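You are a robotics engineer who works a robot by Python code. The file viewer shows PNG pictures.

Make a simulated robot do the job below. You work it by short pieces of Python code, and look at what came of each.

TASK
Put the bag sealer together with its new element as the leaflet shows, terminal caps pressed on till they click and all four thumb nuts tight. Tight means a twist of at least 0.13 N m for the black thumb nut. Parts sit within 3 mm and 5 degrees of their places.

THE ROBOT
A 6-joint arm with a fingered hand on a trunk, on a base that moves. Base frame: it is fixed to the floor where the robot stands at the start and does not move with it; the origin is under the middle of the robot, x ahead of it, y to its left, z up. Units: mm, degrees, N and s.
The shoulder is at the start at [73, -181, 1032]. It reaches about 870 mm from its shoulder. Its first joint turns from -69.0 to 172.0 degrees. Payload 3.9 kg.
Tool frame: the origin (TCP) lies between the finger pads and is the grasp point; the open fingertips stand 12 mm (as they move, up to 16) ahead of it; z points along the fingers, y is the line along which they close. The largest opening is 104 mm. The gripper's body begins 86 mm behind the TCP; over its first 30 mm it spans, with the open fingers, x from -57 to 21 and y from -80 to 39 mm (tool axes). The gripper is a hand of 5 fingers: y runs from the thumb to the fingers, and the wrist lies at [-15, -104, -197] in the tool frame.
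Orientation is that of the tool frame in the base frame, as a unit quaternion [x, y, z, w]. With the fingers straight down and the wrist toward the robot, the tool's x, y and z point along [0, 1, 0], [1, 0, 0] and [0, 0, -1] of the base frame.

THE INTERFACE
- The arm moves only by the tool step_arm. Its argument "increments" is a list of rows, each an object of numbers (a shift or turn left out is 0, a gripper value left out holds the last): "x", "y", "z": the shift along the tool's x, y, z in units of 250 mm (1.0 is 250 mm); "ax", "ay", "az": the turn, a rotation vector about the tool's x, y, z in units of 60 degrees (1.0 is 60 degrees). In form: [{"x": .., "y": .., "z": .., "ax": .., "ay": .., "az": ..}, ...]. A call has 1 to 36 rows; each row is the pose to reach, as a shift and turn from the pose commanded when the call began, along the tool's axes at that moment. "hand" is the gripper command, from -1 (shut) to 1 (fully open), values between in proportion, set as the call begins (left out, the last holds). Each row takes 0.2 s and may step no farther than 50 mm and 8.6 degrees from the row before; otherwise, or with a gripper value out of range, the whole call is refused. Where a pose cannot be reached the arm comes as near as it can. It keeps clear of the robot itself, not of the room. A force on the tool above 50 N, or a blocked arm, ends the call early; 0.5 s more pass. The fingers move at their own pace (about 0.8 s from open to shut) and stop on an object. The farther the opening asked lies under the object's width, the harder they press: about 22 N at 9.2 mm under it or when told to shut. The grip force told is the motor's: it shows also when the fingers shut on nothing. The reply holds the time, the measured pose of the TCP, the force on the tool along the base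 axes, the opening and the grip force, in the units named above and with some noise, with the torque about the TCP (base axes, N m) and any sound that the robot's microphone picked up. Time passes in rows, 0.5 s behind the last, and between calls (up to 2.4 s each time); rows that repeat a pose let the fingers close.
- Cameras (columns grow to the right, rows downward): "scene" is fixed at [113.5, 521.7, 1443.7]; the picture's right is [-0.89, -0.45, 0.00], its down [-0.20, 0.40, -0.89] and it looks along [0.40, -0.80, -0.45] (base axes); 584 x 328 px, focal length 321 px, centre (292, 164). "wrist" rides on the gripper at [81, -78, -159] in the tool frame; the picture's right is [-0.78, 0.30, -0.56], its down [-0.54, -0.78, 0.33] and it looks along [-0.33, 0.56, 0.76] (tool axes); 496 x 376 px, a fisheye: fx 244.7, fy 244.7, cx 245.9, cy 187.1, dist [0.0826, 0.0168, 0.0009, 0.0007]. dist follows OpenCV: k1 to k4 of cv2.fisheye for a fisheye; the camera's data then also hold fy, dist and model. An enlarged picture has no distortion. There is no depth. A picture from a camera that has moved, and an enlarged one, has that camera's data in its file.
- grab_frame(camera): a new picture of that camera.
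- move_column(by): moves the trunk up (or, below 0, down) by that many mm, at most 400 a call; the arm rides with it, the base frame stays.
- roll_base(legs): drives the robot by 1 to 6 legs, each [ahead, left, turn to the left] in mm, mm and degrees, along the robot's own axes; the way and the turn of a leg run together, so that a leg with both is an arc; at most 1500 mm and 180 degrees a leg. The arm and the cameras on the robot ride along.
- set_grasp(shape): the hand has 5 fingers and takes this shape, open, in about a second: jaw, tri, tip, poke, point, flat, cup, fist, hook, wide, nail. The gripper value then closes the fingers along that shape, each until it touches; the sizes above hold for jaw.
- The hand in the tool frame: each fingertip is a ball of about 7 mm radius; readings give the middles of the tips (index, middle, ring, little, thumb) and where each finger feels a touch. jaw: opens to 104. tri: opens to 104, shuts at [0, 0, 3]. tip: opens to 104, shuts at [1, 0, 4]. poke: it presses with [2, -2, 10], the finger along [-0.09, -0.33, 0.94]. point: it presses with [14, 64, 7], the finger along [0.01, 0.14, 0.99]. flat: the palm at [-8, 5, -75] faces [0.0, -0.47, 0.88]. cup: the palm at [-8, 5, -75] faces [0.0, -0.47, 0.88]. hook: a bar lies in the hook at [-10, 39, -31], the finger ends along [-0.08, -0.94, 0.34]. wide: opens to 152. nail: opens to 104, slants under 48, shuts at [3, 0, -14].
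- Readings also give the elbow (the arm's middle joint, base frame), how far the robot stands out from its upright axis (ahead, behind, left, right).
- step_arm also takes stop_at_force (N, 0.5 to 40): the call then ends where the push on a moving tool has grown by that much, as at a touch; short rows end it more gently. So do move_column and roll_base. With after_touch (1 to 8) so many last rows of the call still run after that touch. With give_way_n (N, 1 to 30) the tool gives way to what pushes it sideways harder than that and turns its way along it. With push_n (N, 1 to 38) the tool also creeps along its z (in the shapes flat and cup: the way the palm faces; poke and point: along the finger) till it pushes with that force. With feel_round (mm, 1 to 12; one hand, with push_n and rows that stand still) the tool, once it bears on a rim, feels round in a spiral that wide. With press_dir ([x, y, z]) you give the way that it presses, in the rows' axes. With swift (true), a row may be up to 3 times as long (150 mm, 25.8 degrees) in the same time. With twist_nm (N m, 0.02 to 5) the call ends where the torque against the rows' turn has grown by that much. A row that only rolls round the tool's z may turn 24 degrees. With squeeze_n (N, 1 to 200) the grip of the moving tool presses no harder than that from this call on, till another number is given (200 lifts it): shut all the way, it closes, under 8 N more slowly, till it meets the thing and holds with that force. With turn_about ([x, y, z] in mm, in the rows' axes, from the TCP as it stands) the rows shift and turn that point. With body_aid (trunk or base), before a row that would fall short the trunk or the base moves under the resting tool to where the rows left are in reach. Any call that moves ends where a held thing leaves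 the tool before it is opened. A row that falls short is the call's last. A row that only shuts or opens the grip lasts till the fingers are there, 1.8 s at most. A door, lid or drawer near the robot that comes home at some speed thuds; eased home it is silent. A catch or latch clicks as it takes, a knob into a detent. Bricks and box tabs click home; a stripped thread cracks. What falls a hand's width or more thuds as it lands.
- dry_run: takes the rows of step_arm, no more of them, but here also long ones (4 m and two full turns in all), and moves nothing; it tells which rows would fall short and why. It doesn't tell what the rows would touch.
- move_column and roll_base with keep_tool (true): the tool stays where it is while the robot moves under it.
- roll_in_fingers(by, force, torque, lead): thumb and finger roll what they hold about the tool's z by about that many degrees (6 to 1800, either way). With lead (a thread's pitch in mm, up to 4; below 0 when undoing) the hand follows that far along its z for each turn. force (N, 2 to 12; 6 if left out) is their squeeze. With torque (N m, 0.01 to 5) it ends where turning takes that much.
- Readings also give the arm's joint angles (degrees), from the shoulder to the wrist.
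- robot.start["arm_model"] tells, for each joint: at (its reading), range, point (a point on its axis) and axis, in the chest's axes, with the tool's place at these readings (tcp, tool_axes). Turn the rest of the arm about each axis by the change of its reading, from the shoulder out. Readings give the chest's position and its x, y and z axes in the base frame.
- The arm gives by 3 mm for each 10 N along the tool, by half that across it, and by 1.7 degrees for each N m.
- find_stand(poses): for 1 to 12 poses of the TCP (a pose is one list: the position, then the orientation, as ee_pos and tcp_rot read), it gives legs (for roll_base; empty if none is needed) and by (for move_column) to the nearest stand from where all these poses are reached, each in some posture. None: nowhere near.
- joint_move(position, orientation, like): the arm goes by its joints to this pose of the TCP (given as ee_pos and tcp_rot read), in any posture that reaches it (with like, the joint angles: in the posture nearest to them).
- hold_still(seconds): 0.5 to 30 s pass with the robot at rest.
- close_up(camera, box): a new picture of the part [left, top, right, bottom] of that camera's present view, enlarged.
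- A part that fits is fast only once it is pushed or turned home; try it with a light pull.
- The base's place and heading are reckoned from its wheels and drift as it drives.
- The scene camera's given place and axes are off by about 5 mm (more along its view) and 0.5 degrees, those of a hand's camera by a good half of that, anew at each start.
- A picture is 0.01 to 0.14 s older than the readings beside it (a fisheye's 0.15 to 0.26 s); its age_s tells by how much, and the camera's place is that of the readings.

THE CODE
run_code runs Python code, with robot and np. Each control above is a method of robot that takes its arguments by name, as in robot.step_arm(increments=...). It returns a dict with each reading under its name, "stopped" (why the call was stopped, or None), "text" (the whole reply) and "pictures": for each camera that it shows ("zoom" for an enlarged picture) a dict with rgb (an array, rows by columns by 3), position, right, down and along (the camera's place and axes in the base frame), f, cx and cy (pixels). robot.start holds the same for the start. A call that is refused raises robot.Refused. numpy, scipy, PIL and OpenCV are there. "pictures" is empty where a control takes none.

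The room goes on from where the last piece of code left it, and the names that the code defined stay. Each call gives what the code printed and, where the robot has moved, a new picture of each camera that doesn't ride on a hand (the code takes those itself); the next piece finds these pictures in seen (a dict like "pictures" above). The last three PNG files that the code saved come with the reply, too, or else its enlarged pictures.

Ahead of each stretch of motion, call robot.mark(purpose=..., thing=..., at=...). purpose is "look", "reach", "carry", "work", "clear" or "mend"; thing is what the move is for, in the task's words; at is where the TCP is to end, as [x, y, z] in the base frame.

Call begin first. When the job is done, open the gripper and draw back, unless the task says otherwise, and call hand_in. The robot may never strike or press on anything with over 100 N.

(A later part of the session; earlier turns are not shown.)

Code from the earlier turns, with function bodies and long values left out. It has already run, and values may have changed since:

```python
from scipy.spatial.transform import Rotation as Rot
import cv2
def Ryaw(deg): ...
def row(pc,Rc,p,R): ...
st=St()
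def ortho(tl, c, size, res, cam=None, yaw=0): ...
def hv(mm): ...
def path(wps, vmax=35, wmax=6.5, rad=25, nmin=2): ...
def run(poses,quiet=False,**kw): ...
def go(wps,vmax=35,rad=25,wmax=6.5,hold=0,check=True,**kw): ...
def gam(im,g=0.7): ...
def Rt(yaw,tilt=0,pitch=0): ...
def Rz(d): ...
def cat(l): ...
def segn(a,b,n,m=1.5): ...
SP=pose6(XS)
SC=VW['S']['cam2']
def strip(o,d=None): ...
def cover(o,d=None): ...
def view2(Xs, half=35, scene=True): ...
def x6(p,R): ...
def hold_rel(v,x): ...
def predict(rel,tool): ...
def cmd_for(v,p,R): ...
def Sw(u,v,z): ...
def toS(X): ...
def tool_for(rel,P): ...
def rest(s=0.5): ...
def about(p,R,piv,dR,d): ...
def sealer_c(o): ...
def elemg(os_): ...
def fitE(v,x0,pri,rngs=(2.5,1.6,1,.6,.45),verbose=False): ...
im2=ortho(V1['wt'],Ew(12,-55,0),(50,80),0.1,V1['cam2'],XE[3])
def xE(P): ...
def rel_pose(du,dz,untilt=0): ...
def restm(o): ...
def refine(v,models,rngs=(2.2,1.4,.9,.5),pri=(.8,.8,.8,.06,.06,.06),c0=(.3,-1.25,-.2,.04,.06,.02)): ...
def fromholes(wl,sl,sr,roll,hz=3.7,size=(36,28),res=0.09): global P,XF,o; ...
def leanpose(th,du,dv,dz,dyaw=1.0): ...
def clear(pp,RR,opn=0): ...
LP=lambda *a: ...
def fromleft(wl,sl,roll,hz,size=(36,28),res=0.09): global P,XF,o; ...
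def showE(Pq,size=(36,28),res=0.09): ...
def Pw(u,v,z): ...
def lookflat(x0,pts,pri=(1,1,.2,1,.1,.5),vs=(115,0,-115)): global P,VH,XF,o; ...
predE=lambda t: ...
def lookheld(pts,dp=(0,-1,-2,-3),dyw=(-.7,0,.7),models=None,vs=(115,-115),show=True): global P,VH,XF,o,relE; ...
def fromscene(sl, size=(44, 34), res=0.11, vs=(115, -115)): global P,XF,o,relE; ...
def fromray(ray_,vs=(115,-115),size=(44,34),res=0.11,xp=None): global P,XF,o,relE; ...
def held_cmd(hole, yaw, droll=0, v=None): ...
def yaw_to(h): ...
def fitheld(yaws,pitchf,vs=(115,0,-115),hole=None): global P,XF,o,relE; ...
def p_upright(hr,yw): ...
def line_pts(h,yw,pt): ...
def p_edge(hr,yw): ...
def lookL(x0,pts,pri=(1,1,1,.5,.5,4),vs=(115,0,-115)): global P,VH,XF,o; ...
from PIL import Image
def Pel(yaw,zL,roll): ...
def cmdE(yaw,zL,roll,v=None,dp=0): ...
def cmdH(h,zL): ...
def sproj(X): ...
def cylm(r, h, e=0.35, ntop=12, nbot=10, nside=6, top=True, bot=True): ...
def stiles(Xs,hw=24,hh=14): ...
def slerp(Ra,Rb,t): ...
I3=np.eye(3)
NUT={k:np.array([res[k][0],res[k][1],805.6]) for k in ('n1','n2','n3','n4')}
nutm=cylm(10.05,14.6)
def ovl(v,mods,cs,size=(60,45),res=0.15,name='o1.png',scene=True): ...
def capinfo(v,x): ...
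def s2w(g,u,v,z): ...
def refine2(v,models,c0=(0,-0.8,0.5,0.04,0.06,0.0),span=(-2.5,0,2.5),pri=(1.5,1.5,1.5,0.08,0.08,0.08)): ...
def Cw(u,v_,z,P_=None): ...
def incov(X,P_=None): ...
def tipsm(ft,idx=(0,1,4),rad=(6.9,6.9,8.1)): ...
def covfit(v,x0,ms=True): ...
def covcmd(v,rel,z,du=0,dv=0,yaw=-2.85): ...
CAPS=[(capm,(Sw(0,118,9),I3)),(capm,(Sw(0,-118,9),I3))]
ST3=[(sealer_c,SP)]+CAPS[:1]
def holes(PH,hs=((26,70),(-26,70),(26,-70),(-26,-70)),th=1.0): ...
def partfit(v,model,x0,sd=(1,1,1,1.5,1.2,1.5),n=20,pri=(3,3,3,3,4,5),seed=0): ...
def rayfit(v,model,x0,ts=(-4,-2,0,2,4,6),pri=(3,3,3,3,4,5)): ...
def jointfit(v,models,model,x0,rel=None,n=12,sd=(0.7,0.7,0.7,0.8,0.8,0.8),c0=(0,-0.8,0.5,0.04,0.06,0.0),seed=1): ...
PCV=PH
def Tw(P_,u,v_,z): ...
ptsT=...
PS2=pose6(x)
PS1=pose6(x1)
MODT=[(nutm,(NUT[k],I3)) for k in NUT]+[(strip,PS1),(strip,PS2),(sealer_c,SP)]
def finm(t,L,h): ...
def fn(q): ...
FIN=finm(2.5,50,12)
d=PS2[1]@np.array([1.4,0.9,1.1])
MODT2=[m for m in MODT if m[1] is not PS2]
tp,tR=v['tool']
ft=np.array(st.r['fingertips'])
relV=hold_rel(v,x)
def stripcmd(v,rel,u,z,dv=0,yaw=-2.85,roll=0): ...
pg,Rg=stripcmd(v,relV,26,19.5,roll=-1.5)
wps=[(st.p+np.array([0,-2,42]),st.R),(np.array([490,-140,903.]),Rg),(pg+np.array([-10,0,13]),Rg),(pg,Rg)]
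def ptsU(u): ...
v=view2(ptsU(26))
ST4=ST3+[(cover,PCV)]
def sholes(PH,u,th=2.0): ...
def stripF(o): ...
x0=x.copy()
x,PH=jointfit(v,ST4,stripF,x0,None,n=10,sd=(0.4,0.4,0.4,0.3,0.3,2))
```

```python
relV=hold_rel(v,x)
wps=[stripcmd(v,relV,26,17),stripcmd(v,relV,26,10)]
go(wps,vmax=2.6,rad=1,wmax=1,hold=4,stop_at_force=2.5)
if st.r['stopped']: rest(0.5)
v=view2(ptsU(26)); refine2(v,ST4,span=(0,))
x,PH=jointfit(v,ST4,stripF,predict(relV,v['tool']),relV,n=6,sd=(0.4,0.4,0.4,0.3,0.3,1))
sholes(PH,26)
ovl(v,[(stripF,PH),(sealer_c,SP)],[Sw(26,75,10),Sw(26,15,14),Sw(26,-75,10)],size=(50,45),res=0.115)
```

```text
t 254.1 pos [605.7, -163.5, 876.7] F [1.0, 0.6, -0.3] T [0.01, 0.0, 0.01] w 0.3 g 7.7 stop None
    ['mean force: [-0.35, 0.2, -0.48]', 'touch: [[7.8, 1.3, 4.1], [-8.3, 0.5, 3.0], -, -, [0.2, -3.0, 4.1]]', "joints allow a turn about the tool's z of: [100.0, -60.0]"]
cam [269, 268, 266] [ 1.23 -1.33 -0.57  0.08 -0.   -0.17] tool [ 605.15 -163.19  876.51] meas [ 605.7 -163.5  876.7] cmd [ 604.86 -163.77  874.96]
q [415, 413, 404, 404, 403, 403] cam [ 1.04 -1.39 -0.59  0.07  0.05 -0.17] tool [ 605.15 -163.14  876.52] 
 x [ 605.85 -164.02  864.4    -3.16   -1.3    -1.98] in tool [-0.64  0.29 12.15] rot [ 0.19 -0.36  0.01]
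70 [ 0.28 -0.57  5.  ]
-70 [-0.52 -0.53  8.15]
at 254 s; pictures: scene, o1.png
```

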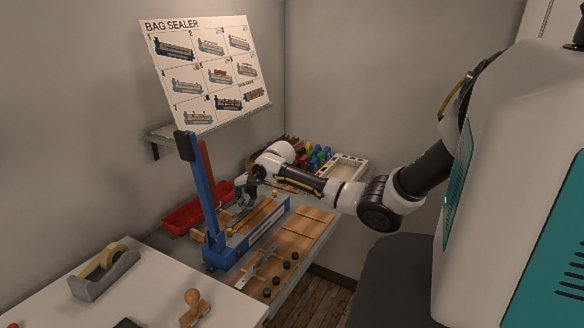

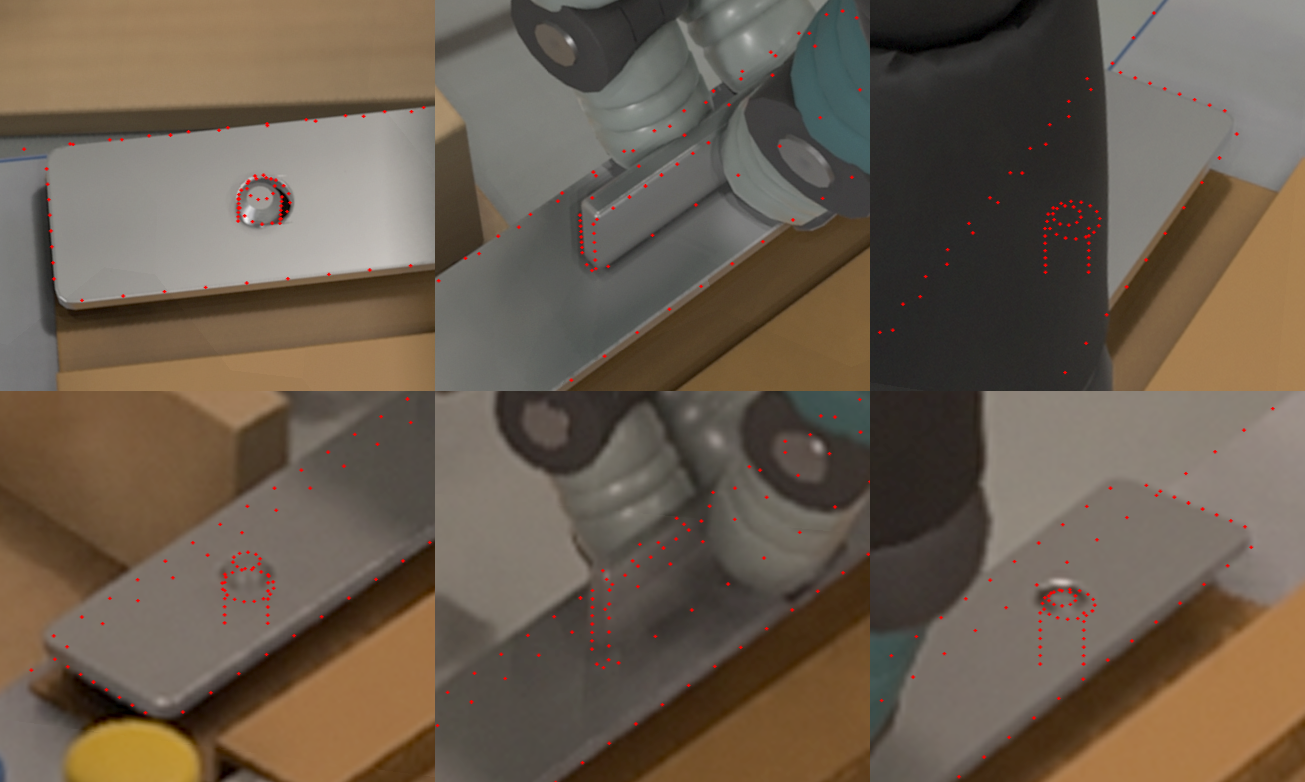

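```python
x0=x+np.array([0,0,1.3,0.2,0,0])
x,PH=jointfit(v,ST4,stripF,x0,None,n=8,sd=(0.3,0.3,0.3,0.2,0.3,1)); sholes(PH,26)
relV=hold_rel(v,x)
wps=[stripcmd(v,relV,26,2.6)]
print(wps[0][0]-st.p)
go(wps,vmax=2.0,wmax=0.6,hold=4,stop_at_force=3)
if st.r['stopped']: rest(0.5)
v=view2(ptsU(26)); refine2(v,ST4,span=(0,))
x,PH=jointfit(v,ST4,stripF,np.r_[Sw(26,0,3),-2.85,0,0],relV,n=6,sd=(0.4,0.4,0.4,0.3,0.3,1))
sholes(PH,26)
ovl(v,[(stripF,PH),(sealer_c,SP)],[Sw(26,75,6),Sw(26,15,8),Sw(26,-75,6)],size=(50,45),res=0.115)
```

```text
q [413, 412, 412, 412, 411, 404] cam [ 0.96 -1.33 -0.65  0.09  0.07 -0.17] tool [ 605.15 -163.1   876.56] 
 x [ 605.29 -162.93  866.42   -2.45   -0.64   -0.39] in tool [ 0.35 -0.26 10.13] rot [ 1.8   0.33 -0.7 ]
70 [-1.26  0.53  7.83]
-70 [-0.29  0.54  9.36]
[ 0.8  -0.71 -7.99]
t 255.9 pos [606.0, -162.4, 869.5] F [0.1, 1.5, 0.3] T [0.01, -0.01, 0.05] w 0.4 g 6.8 stop stopped in row 6: the force on the tool changed by as much as was asked; the commanded pose now lies on the row's line, as far along as the tool got
    ['touch: [[7.7, 0.2, 3.8], [-8.8, 2.2, 3.4], -, -, [-0.1, -2.8, 4.0]]', "joints allow a turn about the tool's z of: [100.0, -60.0]", "stopped in row 6: the force on the tool changed by as much as was asked; the commanded pose now lies on the row's line, as far along as the tool got"]
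t 256.4 pos [606.0, -162.4, 869.5] F [0.5, 1.8, -0.1] T [0.01, 0.01, 0.0] w 0.4 g 6.7 stop None
    ['mean force: [0.47, 1.42, -0.05]', 'touch: [[7.7, 0.6, 4.5], [-8.4, 1.0, 2.8], -, -, [0.1, -3.1, 3.8]]']
cam [254, 245, 188] [ 0.29  1.7  -0.88  0.38  0.05 -0.13] tool [ 605.18 -163.78  870.59] meas [ 606.  -162.4  869.5] cmd [ 606.  -162.4  869.5]
q [419, 419, 419, 405, 400, 373] cam [ 0.85  0.02 -0.04 -0.    0.03  0.12] tool [ 605.94 -164.07  870.48] 
 x [ 606.7  -164.41  859.03   -2.83   -0.03   -1.24] in tool [-0.24  0.37 11.47] rot [ 0.81  0.27 -0.67]
70 [ 0.68 -0.85  1.19]
-70 [ 0.72 -0.85  1.23]
at 256 s; pictures: scene, o1.png
```

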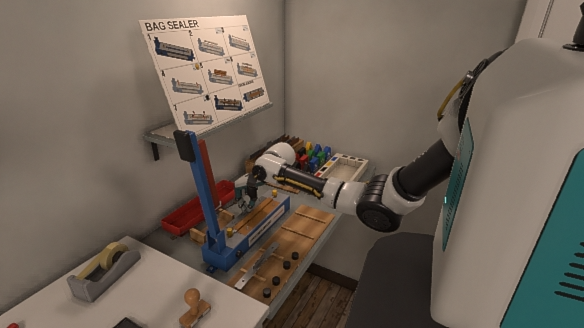

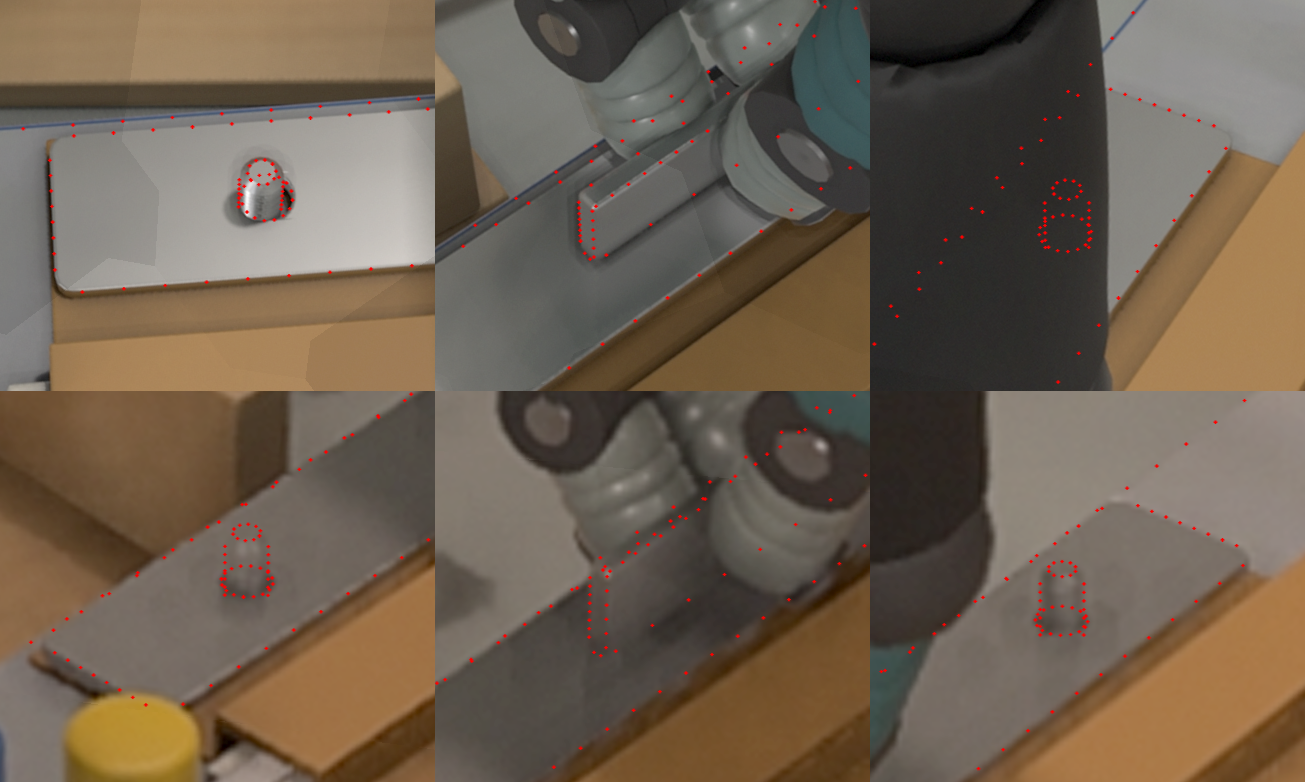

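```python
robot.mark(purpose='clear',thing='metal strip (first)',at=(st.p+np.array([0,0,28])).round(0).tolist())
p0=st.p+np.array([0.8,0.6,0.5])
r=run([(p0,st.R)]*4,hand=hv(7))
print(np.array(r['fingertips'])[[0,1,4]])
Rg=Rt(-2.3,2,0)
fin1=PS1[0]+np.array([0,0,8.8])
hov=fin1-Rg@np.array([0.0,0,3.4])+np.array([-0.5,0.8,21])
wps=[(st.p+np.array([0,0,30]),st.R),(np.array([520,-75,893.]),Rg),(hov+np.array([0,-3,18]),Rg),(hov,Rg)]
robot.mark(purpose='reach',thing='metal strip (second)',at=(hov-np.array([0,0,21])).round(0).tolist())
r=run([(st.p+np.array([0,0,k]),st.R) for k in (4,)],quiet=True) if False else None
d=robot.dry_run(increments=[row(st.p,st.R,p,R) for p,R in wps]); print(d['text'])
for p,R in path(wps,vmax=26,rad=18): print(p.round(0),toS(p+R@np.array([-25,28,-41])).round(0),toS(p+R@np.array([0,31,-30])).round(0))
```

```text
t 257.7 pos [606.5, -162.6, 869.6] F [0.0, 1.6, 0.8] T [-0.03, -0.01, 0.0] w 7.2 g 0.1 stop None
    ['mean force: [-0.16, 0.02, -0.13]', "joints allow a turn about the tool's z of: [100.0, -60.0]"]
[[  8.9  10.3   3.8]
 [ -8.8  10.    3. ]
 [ -0.9 -10.2   3. ]]
every row is in reach
fingertips at the last pose, as now bent (base frame): [[492.0, -19.0, 845.0], [491.0, -36.0, 846.0], [471.0, -52.0, 907.0], [469.0, -64.0, 913.0], [470.0, -27.0, 845.0]]
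[ 607. -162.  879.] [ 53. -23.  65.] [57.  2. 54.]
[ 605. -160.  895.] [ 51. -21.  81.] [55.  4. 70.]
[ 591. -146.  899.] [36. -8. 85.] [40. 17. 74.]
[ 573. -128.  897.] [19.  8. 83.] [22. 33. 73.]
[ 556. -111.  896.] [ 1. 25. 82.] [ 4. 50. 71.]
[539. -94. 895.] [-17.  41.  81.] [-14.  66.  70.]
[522. -77. 892.] [-35.  58.  78.] [-32.  83.  68.]
[507. -60. 884.] [-51.  74.  71.] [-47.  99.  60.]
[493. -43. 875.] [-66.  90.  61.] [-63. 115.  50.]
[482. -29. 864.] [-77. 104.  51.] [-74. 129.  40.]
[481. -26. 853.] [-79. 107.  39.] [-76. 132.  28.]
[481. -25. 848.] [-79. 107.  35.] [-76. 132.  24.]
at 258 s; pictures: scene
```

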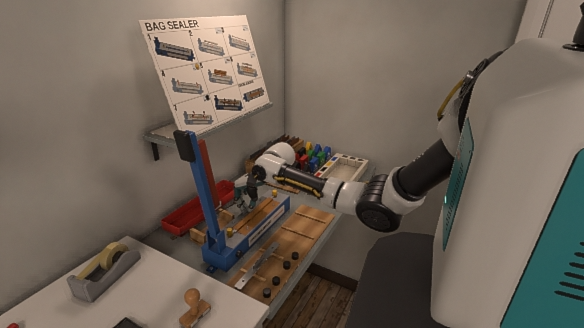

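```python
ps=path(wps,vmax=26,rad=18)
r=run(ps[:2],quiet=True) if False else None
go(wps,vmax=26,rad=18,hold=3,hand=hv(10.5))
print(np.array(st.r['fingertips'])[[0,1,4]])
ptsT=[Tw(PS1,0,70,0),Tw(PS1,0,-70,0),Tw(PS1,0,25,8),Tw(PS1,0,-20,8),Tw(PS1,12,0,30),Tw(PS1,-12,0,30),Tw(PS1,0,92,0),Tw(PS1,0,-92,0)]+[NUT[k]+[0,0,7] for k in NUT]+[Sw(-40,140,0),Sw(-40,100,0),Sw(0,118,15),Sw(30,150,0),Sw(-30,60,0)]
v=view2(ptsT)
MODT=[(nutm,(NUT[k],I3)) for k in NUT]+[(sealer_c,SP),CAPS[0]]
refine2(v,MODT)
x,PH=partfit(v,stripF,x6(*PS1),sd=(0.5,0.5,0.1,0.3,0.1,0.1),n=4,pri=(1.5,1.5,0.3,1,0.3,0.3)); print(x6(*PS1))
PS1=PH
tp,tR=v['tool']; ft=np.array(st.r['fingertips'])
for i in (0,1,4): print(i,incov(tp+tR@ft[i],PS1).round(2))
ovl(v,MODT+[(stripF,PS1),(tipsm(ft),v['tool'])],[Tw(PS1,0,0,18),Tw(PS1,-25,70,0)],size=(90,70),res=0.15)
```

```text
t 261.5 pos [481.5, -26.2, 850.7] F [-0.4, -0.6, 0.6] T [-0.04, 0.0, 0.02] w 11.2 g 0.0 stop None
    ['mean force: [-0.08, -0.17, 0.25]', "joints allow a turn about the tool's z of: [10.0, -120.0]"]
[[  9.5  11.6   3.8]
 [ -7.6  11.6   3. ]
 [ -0.2 -13.5   3.5]]
cam [156, 147, 145, 138, 119] [ 1.14 -1.64 -1.16  0.1   0.11  0.08] tool [480.82 -26.03 850.15] meas [481.5 -26.2 850.7] cmd [481.11 -24.99 848.33]
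q [215, 215, 215, 214] x [481.81 -25.8  815.    -2.14   0.05  -0.53] in tool [ 0.25 -0.25 35.17] rot [ 1.47  0.03 -0.36]
[481.73 -25.79 815.13  -2.18   0.01  -0.08]
0 [11.1   9.19 31.65]
1 [10.97 -7.91 32.46]
4 [-14.06  -0.35  31.31]
at 262 s; pictures: scene, o1.png
```

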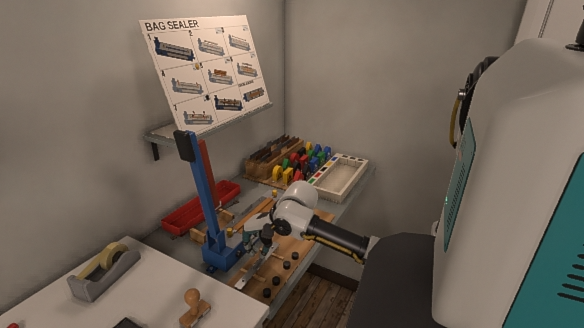

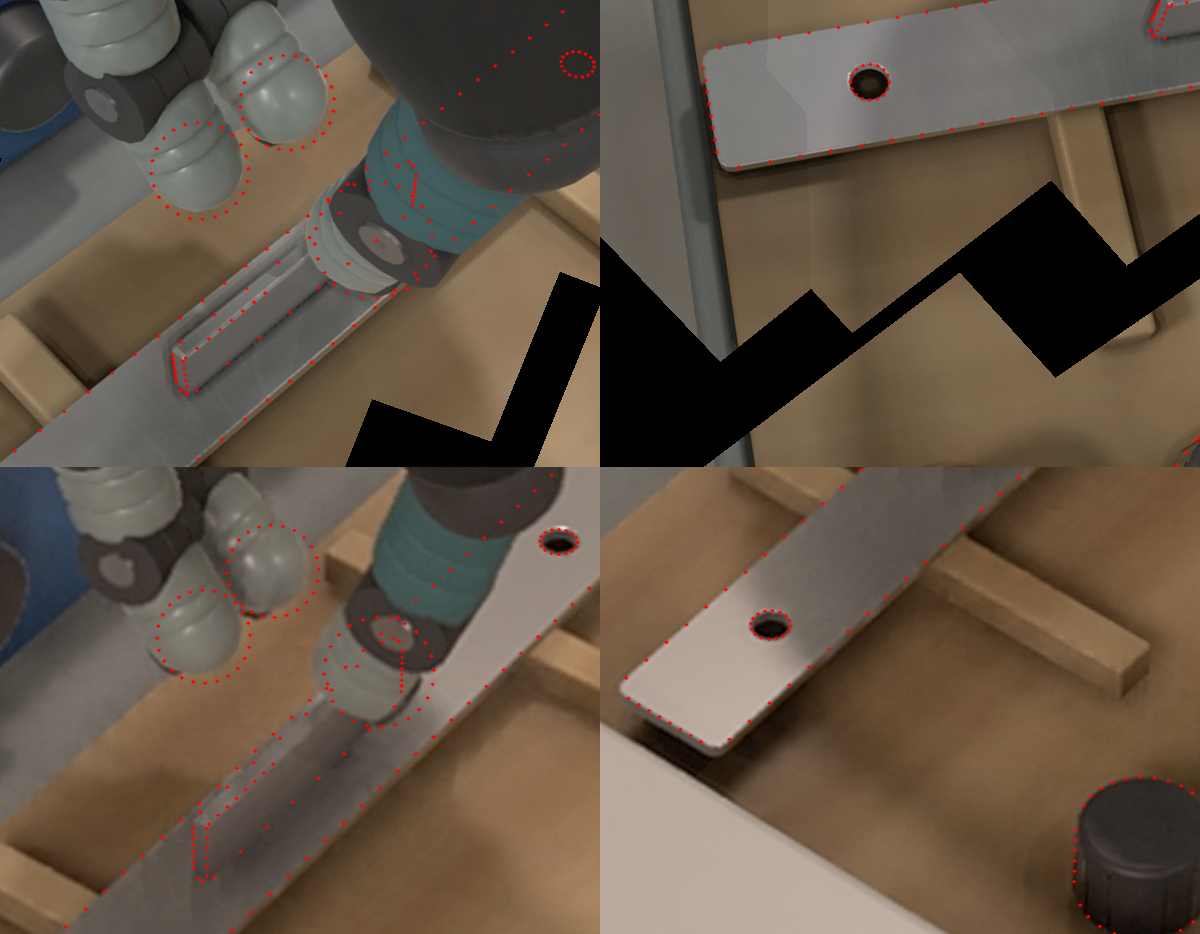

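```python
d=PS1[1]@np.array([1.2,0.2,-22.2])
go([(st.p+np.r_[d[:2],-10],st.R),(st.p+d,st.R)],vmax=8,rad=4,hold=2,stop_at_force=3)
v=view2(ptsT); refine2(v,MODT+[(stripF,PS1)],span=(0,))
tp,tR=v['tool']; ft=np.array(st.r['fingertips'])
T3=np.array([incov(tp+tR@ft[i],PS1) for i in (0,1,4)]); print(T3.round(2))
mid=(T3[:2].mean(0)+T3[2])/2
ok=abs(mid[0])<2.2 and abs(mid[1])<2.5 and 7.3<mid[2]<10.3 and not st.r['stopped']
print(mid,ok)
if ok:
    r=run([(st.p+PS1[1]@np.array([0,0,np.clip(8.6-mid[2],-1,1)]),st.R)]*7,hand=-1,squeeze_n=7)
    v=view2(ptsT); refine2(v,MODT,span=(-1.5,1.5))
    x,PH=partfit(v,stripF,x6(*PS1),sd=(0.7,0.5,0.3,1,0.3,2),n=6)
    tp,tR=v['tool']; ft=np.array(st.r['fingertips'])
    for i in (0,1,4): print(i,incov(tp+tR@ft[i],PH).round(2))
ovl(v,[(stripF,PH),(tipsm(ft),v['tool'])],[Tw(PS1,0,0,10),Tw(PS1,0,70,0)],size=(70,50),res=0.12)
```

```text
t 263.2 pos [482.3, -27.7, 825.8] F [-0.5, -0.1, 0.2] T [0.01, -0.01, 0.0] w 11.2 g 0.0 stop None
    ['mean force: [0.19, 0.07, 0.19]', "joints allow a turn about the tool's z of: [10.0, -170.0]"]
cam [258, 258, 258] [ 0.85 -1.53 -0.21  0.05  0.05  0.05] tool [483.3  -28.05 826.59] meas [482.3 -27.7 825.8] cmd [482.52 -24.82 826.14]
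[[ 13.44   7.24   8.08]
 [ 13.32  -9.86   8.9 ]
 [-11.71  -2.31   7.72]]
[ 0.83 -1.81  8.1 ] True
t 265.2 pos [482.2, -27.4, 827.3] F [-1.0, -0.2, -0.4] T [0.02, -0.02, -0.01] w 0.2 g 6.4 stop None
    ['mean force: [-0.23, 0.06, 0.14]', 'touch: [[8.8, 2.3, 3.9], [-8.1, 0.9, 4.0], -, -, [0.2, -3.0, 3.7]]', "joints allow a turn about the tool's z of: [10.0, -150.0]"]
cam [158, 158, 158, 158, 124] [-0.07 -1.66 -0.84  0.07  0.03 -0.05] tool [482.75 -27.99 826.87] meas [482.2 -27.4 827.3] cmd [482.52 -24.82 826.63]
q [202, 202, 202, 202, 200, 108] x [484.24 -25.96 815.27  -2.12   0.1   -1.37] in tool [ 2.08  0.98 11.64] rot [ 0.67  0.06 -0.36]
0 [5.86 6.69 8.51]
1 [ 5.76 -9.61  8.32]
4 [-8.2  -1.62  8.65]
at 265 s; pictures: scene, o1.png
```

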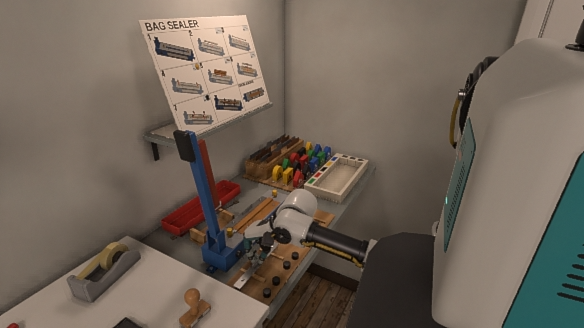

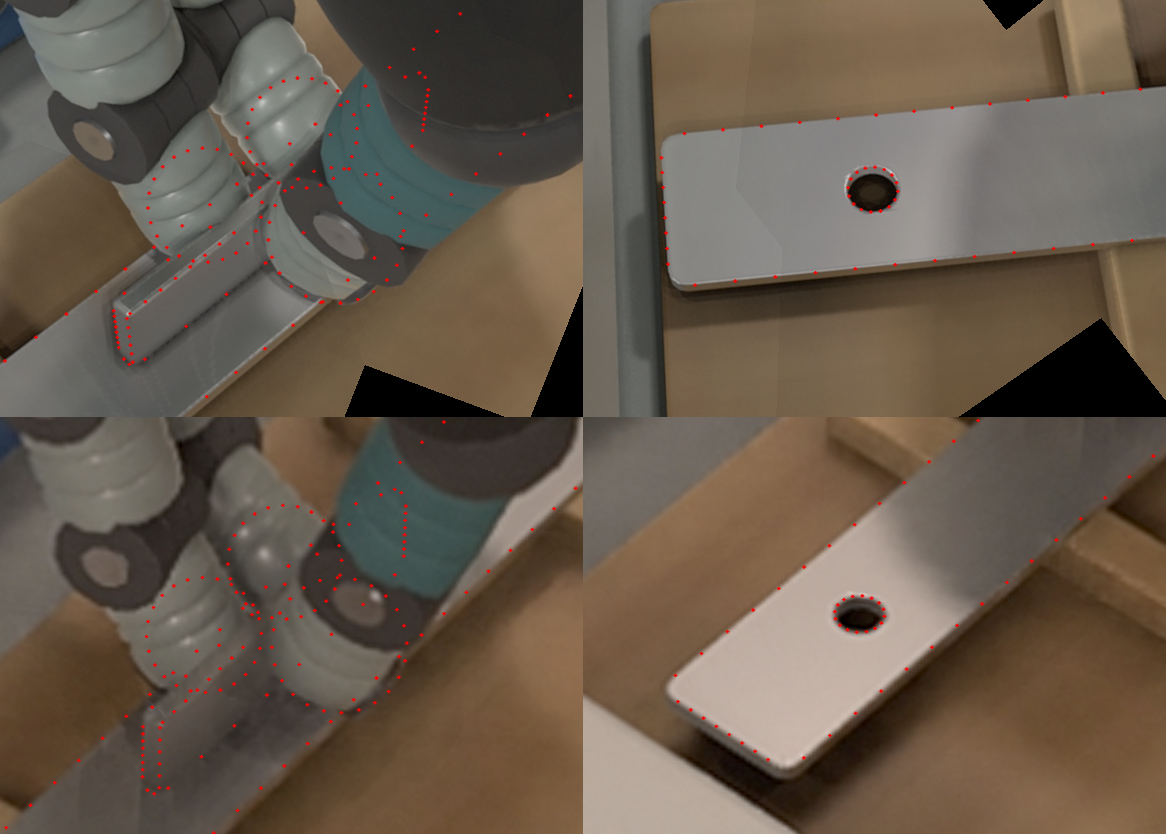

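```python
relV=hold_rel(v,x)
PS_far=(Sw(26,-0.4,3),SP[1])
pg,Rg=stripcmd(v,relV,-26,18.0,dv=-3.0,roll=-0.7)
wps=[(st.p+np.array([-2,-3,42]),st.R),(np.array([500,-135,897.]),Rg),(pg+np.array([-8,0,11]),Rg),(pg,Rg)]
robot.mark(purpose='carry',thing='metal strip (second)',at=Sw(-26,0,15).round(0).tolist())
go(wps,vmax=24,rad=25,hold=4)
v=view2(ptsU(-26)); refine2(v,ST4)
x,PH=jointfit(v,ST4,stripF,predict(relV,v['tool']),relV,n=10,sd=(0.4,0.4,0.4,0.3,0.3,1.5))
sholes(PH,-26)
ovl(v,[(stripF,PH),(sealer_c,SP)],[Sw(-26,75,15),Sw(-26,15,22),Sw(-26,-75,15)],size=(50,45),res=0.115)
```

```text
t 268.5 pos [550.5, -166.0, 884.4] F [0.5, -0.8, -1.2] T [0.03, 0.01, 0.01] w 0.2 g 7.6 stop None
    ['mean force: [-0.02, -0.13, -0.62]', 'touch: [[8.5, 1.4, 4.2], [-9.0, 1.5, 3.4], -, -, [0.3, -2.0, 4.2]]', "joints allow a turn about the tool's z of: [130.0, -90.0]"]
cam [219, 197, 181, 175, 172] [ 1.46 -1.34  0.25  0.08  0.1  -0.06] tool [ 551.5  -166.52  885.5 ] meas [ 550.5 -166.   884.4] cmd [ 552.26 -162.75  884.96]
q [374, 370, 368, 367, 366, 365] cam [ 1.35 -2.05  0.18 -0.07  0.13 -0.13] tool [ 551.58 -166.39  885.71] 
 x [ 552.88 -164.27  873.89   -2.75   -0.3    -0.95] in tool [ 2.3   0.87 11.83] rot [ 0.62  0.25 -0.25]
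70 [-1.12 -3.4  15.96]
-70 [-0.88 -3.4  16.67]
at 269 s; pictures: scene, o1.png
```

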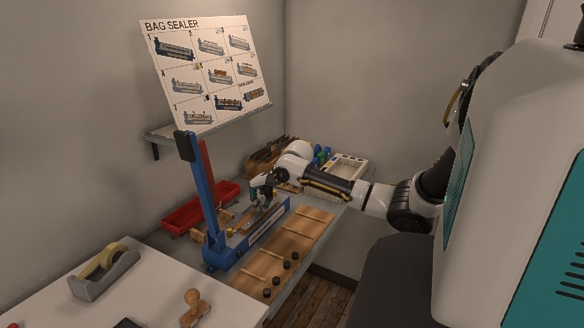

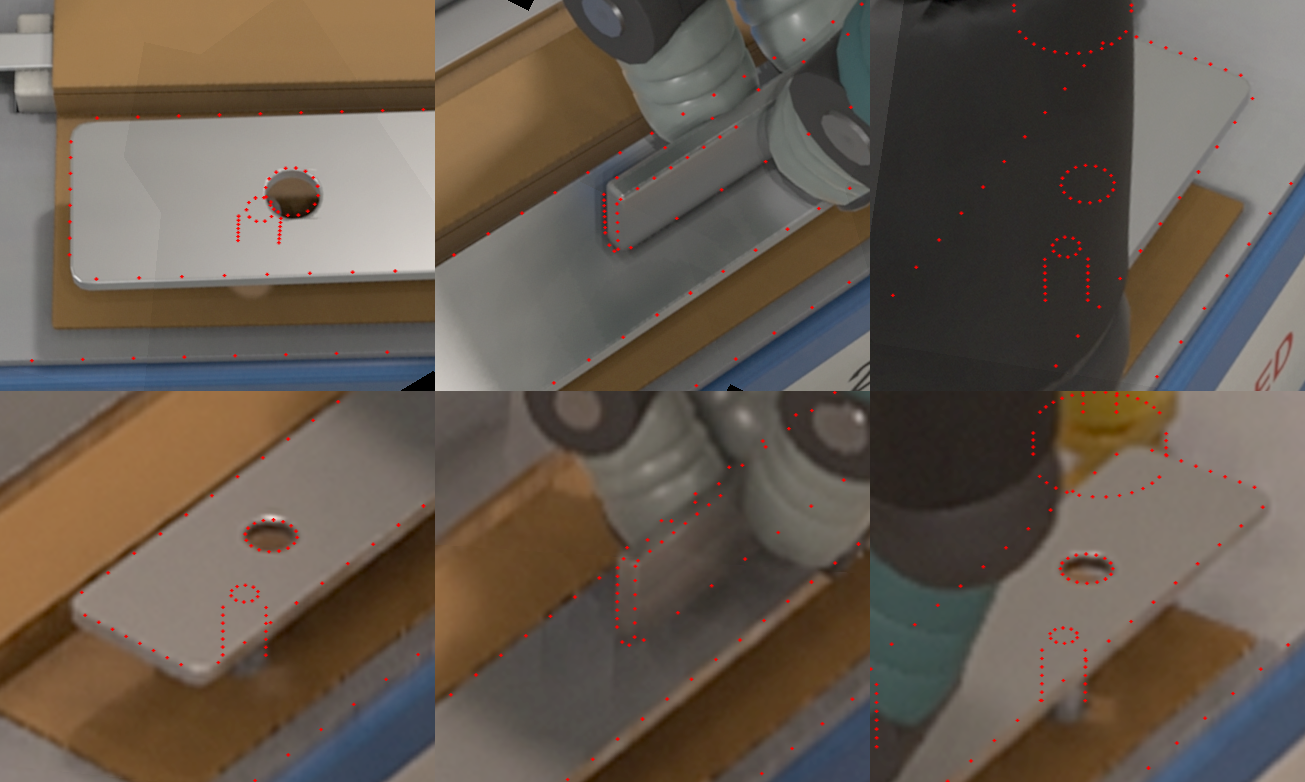

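```python
relV=hold_rel(v,x)
wps=[stripcmd(v,relV,-26,16.3,roll=-0.5),stripcmd(v,relV,-26,9,roll=-0.3)]
go(wps,vmax=2.2,rad=0.5,wmax=1,hold=4,stop_at_force=2.5)
if st.r['stopped']: rest(0.5)
v=view2(ptsU(-26)); refine2(v,ST4)
x,PH=jointfit(v,ST4,stripF,predict(relV,v['tool']),relV,n=8,sd=(0.4,0.4,0.4,0.3,0.3,1))
sholes(PH,-26)
ovl(v,[(stripF,PH),(sealer_c,SP)],[Sw(-26,75,10),Sw(-26,15,14),Sw(-26,-75,10)],size=(50,45),res=0.115)
```

```text
t 271.1 pos [552.9, -162.2, 877.0] F [-1.2, -0.4, -0.1] T [0.0, 0.06, 0.02] w 0.2 g 7.0 stop None
    ['mean force: [-0.34, -0.76, 0.5]', 'touch: [[8.7, 3.3, 5.2], [-9.5, 1.7, 3.4], -, -, [-0.3, -3.1, 3.6]]', "joints allow a turn about the tool's z of: [130.0, -80.0]"]
cam [224, 223, 223, 206, 161] [ 0.26 -1.38  0.65  0.02  0.06 -0.05] tool [ 554.3  -162.35  877.47] meas [ 552.9 -162.2  877. ] cmd [ 553.57 -159.48  875.65]
q [417, 400, 395, 394, 394, 393] cam [ 0.27 -1.45  0.67  0.01  0.06 -0.06] tool [ 554.32 -162.34  877.48] 
 x [ 555.62 -160.37  865.84   -3.41    2.25   -0.86] in tool [ 2.03  0.87 11.66] rot [ 0.61  2.16 -0.06]
70 [ 2.17  0.66 11.02]
-70 [0.83 0.78 5.5 ]
at 271 s; pictures: scene, o1.png
```

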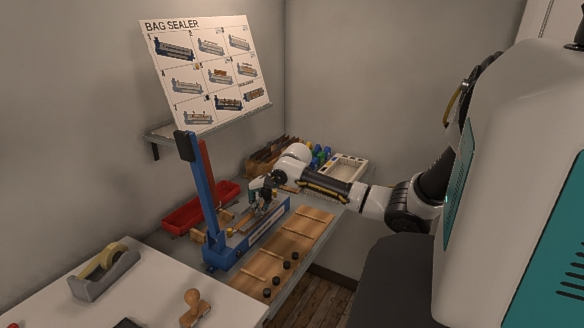

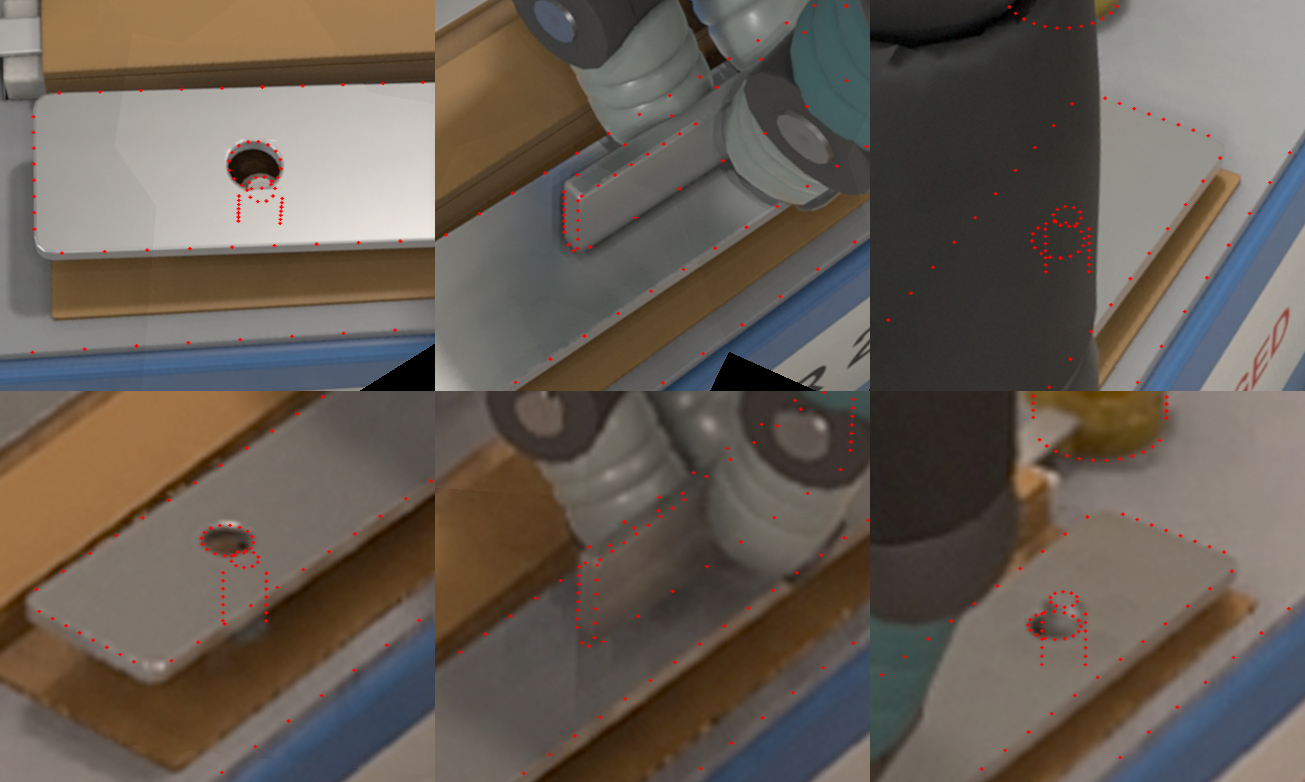

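```python
piv=PH[0]
d=SP[1]@np.array([-1.4,-0.6,0])
pn_,Rn=about(st.p,st.R,piv,Rz(0.5),d)
print(pn_-st.p)
r=run([((st.p+pn_)/2,slerp(st.R,Rn,0.5)),(pn_,Rn),(pn_,Rn),(pn_+np.array([0,0,-1.5]),Rn),(pn_+np.array([0,0,-3.]),Rn)]+[(pn_+np.array([0,0,-3.]),Rn)]*3,stop_at_force=3)
if st.r['stopped']: rest(0.5)
v=view2(ptsU(-26)); refine2(v,ST4)
x,PH=jointfit(v,ST4,stripF,predict(relV,v['tool']),relV,n=10,sd=(0.4,0.4,0.4,0.3,1.2,1))
sholes(PH,-26)
ovl(v,[(stripF,PH),(sealer_c,SP)],[Sw(-26,75,8),Sw(-26,15,12),Sw(-26,-75,8)],size=(50,45),res=0.115)
```

```text
[-1.44 -0.55 -0.01]
t 272.9 pos [552.3, -162.7, 872.1] F [-0.6, -0.9, -0.2] T [-0.01, -0.01, 0.0] w 0.2 g 6.7 stop None
    ['mean force: [-0.01, -0.25, -0.42]', 'touch: [[8.9, 1.9, 4.0], [-9.1, 2.5, 4.5], -, -, [0.3, -2.1, 4.2]]', "joints allow a turn about the tool's z of: [130.0, -80.0]"]
cam [233, 211, 200, 197, 170] [ 1.12 -0.88 -0.06  0.01  0.1   0.04] tool [ 553.67 -163.06  872.8 ] meas [ 552.3 -162.7  872.1] cmd [ 552.13 -160.03  872.64]
q [418, 417, 417, 417, 417, 417] cam [ 1.01 -0.93 -0.02  0.01  0.12  0.04] tool [ 553.7  -163.02  872.76] 
 x [ 554.89 -161.13  861.19   -2.85    0.3    -0.88] in tool [ 1.92  0.81 11.6 ] rot [ 0.51  0.17 -0.15]
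70 [ 0.79 -0.14  3.99]
-70 [ 0.79 -0.14  3.23]
at 273 s; pictures: scene, o1.png
```

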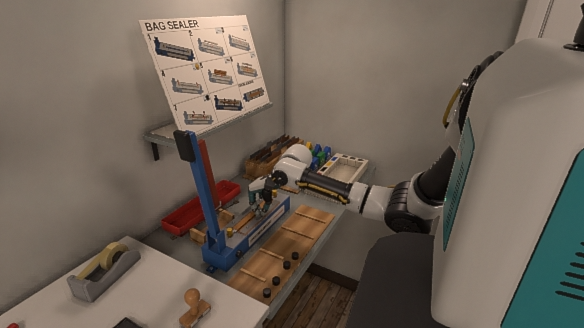

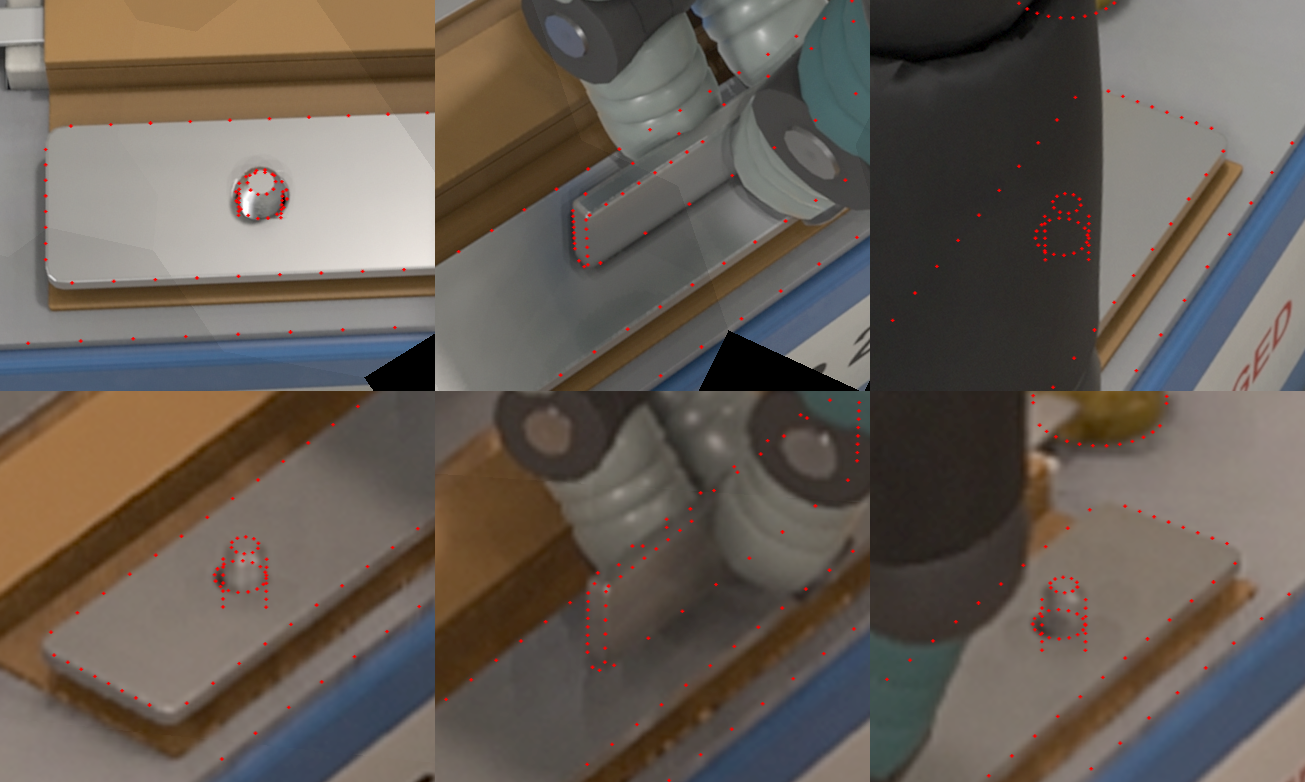

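```python
p1=st.p+SP[1]@np.array([-0.5,0,-2.8])
r=run([((st.p+p1)/2,st.R),(p1,st.R),(p1,st.R)],stop_at_force=3)
robot.mark(purpose='clear',thing='metal strip (second)',at=(st.p+np.array([0,0,28])).round(0).tolist())
r=run([(st.p+np.array([-0.3,0,0.3]),st.R)]*4,hand=hv(7))
print(np.array(r['fingertips'])[[0,1,4]])
v=view2(ptsU(-26)); refine2(v,ST4)
x,PH=jointfit(v,ST4,stripF,np.r_[Sw(-25.5,0,3),-2.85,0,0],None,n=4,sd=(0.4,0.4,0.4,0.3,0.3,1))
sholes(PH,-26); PS_near=PH
ovl(v,[(stripF,PH),(sealer_c,SP)],[Sw(-26,75,6),Sw(-26,15,10),Sw(-26,-75,6)],size=(50,45),res=0.14)
def reach(p,R):
    d=robot.dry_run(increments=[row(st.p,st.R,st.p+np.array([0,0,40]),st.R),row(st.p,st.R,p+np.array([0,0,30]),R),row(st.p,st.R,p,R)])
    return 'would fall short' not in d['text']
STUD={'FR':(26,-70),'NR':(-26,-70),'FL':(26,70),'NL':(-26,70)}
for k,(a,b) in STUD.items():
    print(k,[y for y in range(-135,121,15) if reach(Sw(a,b,18),Ryaw(y))])
for k in NUT:
    print(k,[y for y in range(-90,121,15) if reach(NUT[k]+[0,0,14],Ryaw(y))])
```

```text
t 273.7 pos [552.9, -163.5, 870.7] F [-0.2, 0.0, -0.9] T [-0.02, 0.01, -0.01] w 0.2 g 7.0 stop None
    ['touch: [[9.0, 2.6, 3.7], [-8.7, 2.3, 4.5], -, -, [-0.1, -2.0, 3.8]]', "joints allow a turn about the tool's z of: [130.0, -80.0]"]
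t 275.2 pos [550.4, -163.1, 870.1] F [-0.2, -0.1, -0.6] T [0.01, -0.03, -0.04] w 6.5 g 0.0 stop None
    ['mean force: [0.03, 0.07, 0.19]', "joints allow a turn about the tool's z of: [130.0, -80.0]"]
[[  7.8  10.4   3.9]
 [ -9.3   9.8   3.9]
 [ -0.3 -10.8   3.1]]
cam [229, 229, 224, 199, 160] [ 0.19 -0.54 -0.83  0.1   0.04  0.  ] tool [ 551.57 -163.18  870.82] meas [ 550.4 -163.1  870.1] cmd [ 551.35 -160.01  870.14]
q [422, 422, 421, 349] cam [ 0.1  -0.45 -0.74  0.13  0.05  0.02] tool [ 551.61 -163.16  870.7 ] 
 x [ 553.36 -161.16  858.54   -2.82   -0.05   -0.41] in tool [ 2.05  1.33 12.21] rot [ 1.05 -0.18 -0.16]
70 [-0.81 -0.26  0.93]
-70 [-0.74 -0.26  1.01]
FR [-90, -75, -60, -45, -30, -15, 0, 15, 30]
NR [-120, -105, -90, -75, -60, -45, -30, -15, 0, 15, 30, 45, 60]
FL [-105, -90, -75, -60, -45, -30, -15, 0, 15, 30, 45, 60]
NL [-135, -120, -105, -90, -75, -60, -45, -30, -15, 0, 15, 30, 45, 60, 75, 90]
n1 [30, 45, 60, 75, 90, 105]
n2 [15, 30, 45, 60, 75, 90, 105]
n3 [-30, -15, 0, 15, 30, 45, 60, 75, 90, 105, 120]
n4 [-90, -60, -45, -30, -15, 0, 15, 30, 45, 60, 75, 90, 105, 120]
at 275 s; pictures: scene, o1.png
```

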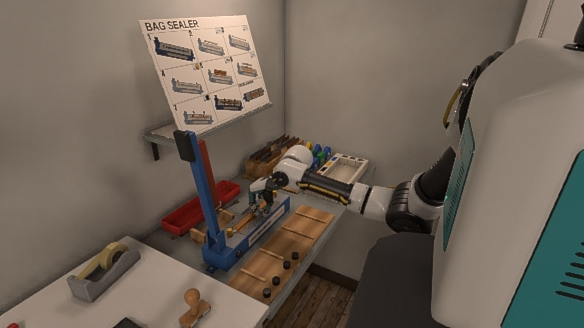

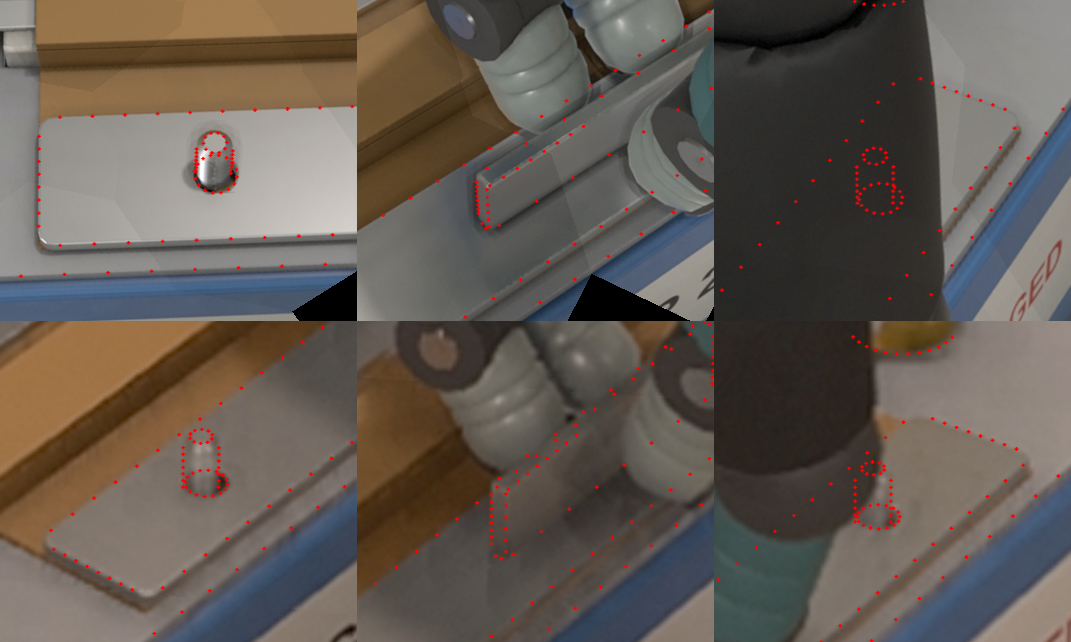

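```python
tl=stiles([[420,50,810],[420,-10,810],[420,-70,810],[420,-120,810],[450,95,854],[400,95,854],[360,95,854],[470,20,810],[470,-70,810]],48,27)
im1=ortho(tl,np.array([440,-15,812.9]),(220,140),0.2,cam=SC)
im2=ortho(tl,np.array([420,90,854.]),(220,140),0.2,cam=SC)
print(im1.shape)
def grid(im,c,res):
    im=np.ascontiguousarray(gam(im)); H,W=im.shape[:2]
    for xx in range(int(c[0]//20*20-200),int(c[0]+200),20):
        r_=int(H/2-(xx-c[0])/res)
        if 0<=r_<H: cv2.line(im,(0,r_),(W,r_),(0,255,255),1); cv2.putText(im,str(xx),(2,r_-2),0,0.45,(0,255,255),1)
    for yy in range(int(c[1]//20*20-200),int(c[1]+200),20):
        c_=int(W/2-(yy-c[1])/res)
        if 0<=c_<W: cv2.line(im,(c_,0),(c_,H),(0,255,255),1); cv2.putText(im,str(yy),(c_+2,12),0,0.45,(0,255,255),1)
    return im
Image.fromarray(grid(im1,(440,-15),0.2)).save('a.png'); Image.fromarray(grid(im2,(420,90),0.2)).save('b.png')
```

```text
Traceback (most recent call last):
  File "code181", line 2, in <module>
    tl=stiles([[420,50,810],[420,-10,810],[420,-70,810],[420,-120,810],[450,95,854],[400,95,854],[360,95,854],[470,20,810],[470,-70,810]],48,27)
  File "code108", line 14, in stiles
    out.append(zoom('scene',[int(uv[0]-hw),int(uv[1]-hh),int(uv[0]+hw),int(uv[1]+hh)]))
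               ~~~~^^^^^^^^^^^^^^^^^^^^^^^^^^^^^^^^^^^^^^^^^^^^^^^^^^^^^^^^^^^^^^^^^^^
  File "code2", line 2, in zoom
    r=robot.close_up(camera=cam,box=box); p=r['pictures']['zoom']
Refused: 329 is not a number from 0 to 328
at 275 s; pictures: 2499_zoom.png, 2500_zoom.png, 2501_zoom.png
```

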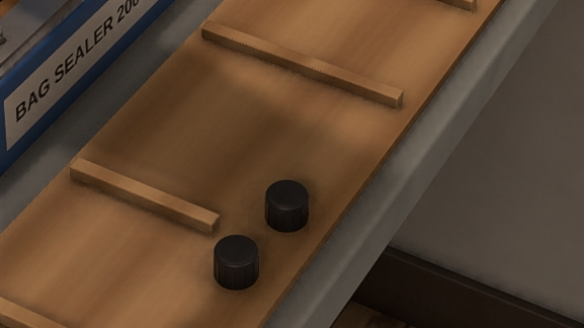

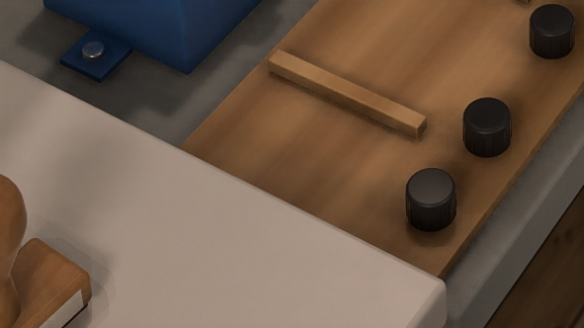

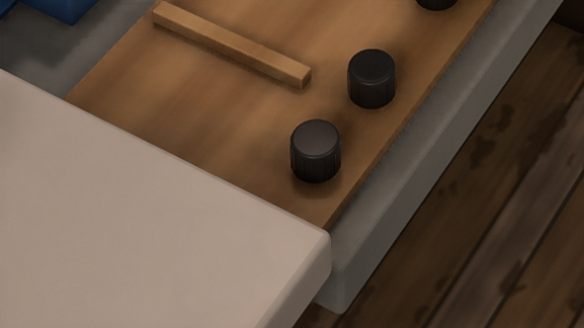

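```python
tl=stiles([[420,50,810],[420,-10,810],[420,-70,810],[420,-120,810],[450,95,854],[400,95,854],[470,20,810],[470,-70,810]],48,27)
im1=ortho(tl,np.array([440,-15,812.9]),(220,140),0.2,cam=SC)
im2=ortho(tl,np.array([420,90,854.]),(220,140),0.2,cam=SC)
print(im1.shape)
def grid(im,c,res):
    im=np.ascontiguousarray(gam(im)); H,W=im.shape[:2]
    for xx in range(int(c[0]//20*20-200),int(c[0]+200),20):
        r_=int(H/2-(xx-c[0])/res)
        if 0<=r_<H: cv2.line(im,(0,r_),(W,r_),(0,255,255),1); cv2.putText(im,str(xx),(2,r_-2),0,0.45,(0,255,255),1)
    for yy in range(int(c[1]//20*20-200),int(c[1]+200),20):
        c_=int(W/2-(yy-c[1])/res)
        if 0<=c_<W: cv2.line(im,(c_,0),(c_,H),(0,255,255),1); cv2.putText(im,str(yy),(c_+2,12),0,0.45,(0,255,255),1)
    return im
Image.fromarray(grid(im1,(440,-15),0.2)).save('a.png'); Image.fromarray(grid(im2,(420,90),0.2)).save('b.png')
```

```text
(700, 1100, 3)
at 275 s; pictures: a.png, b.png
```

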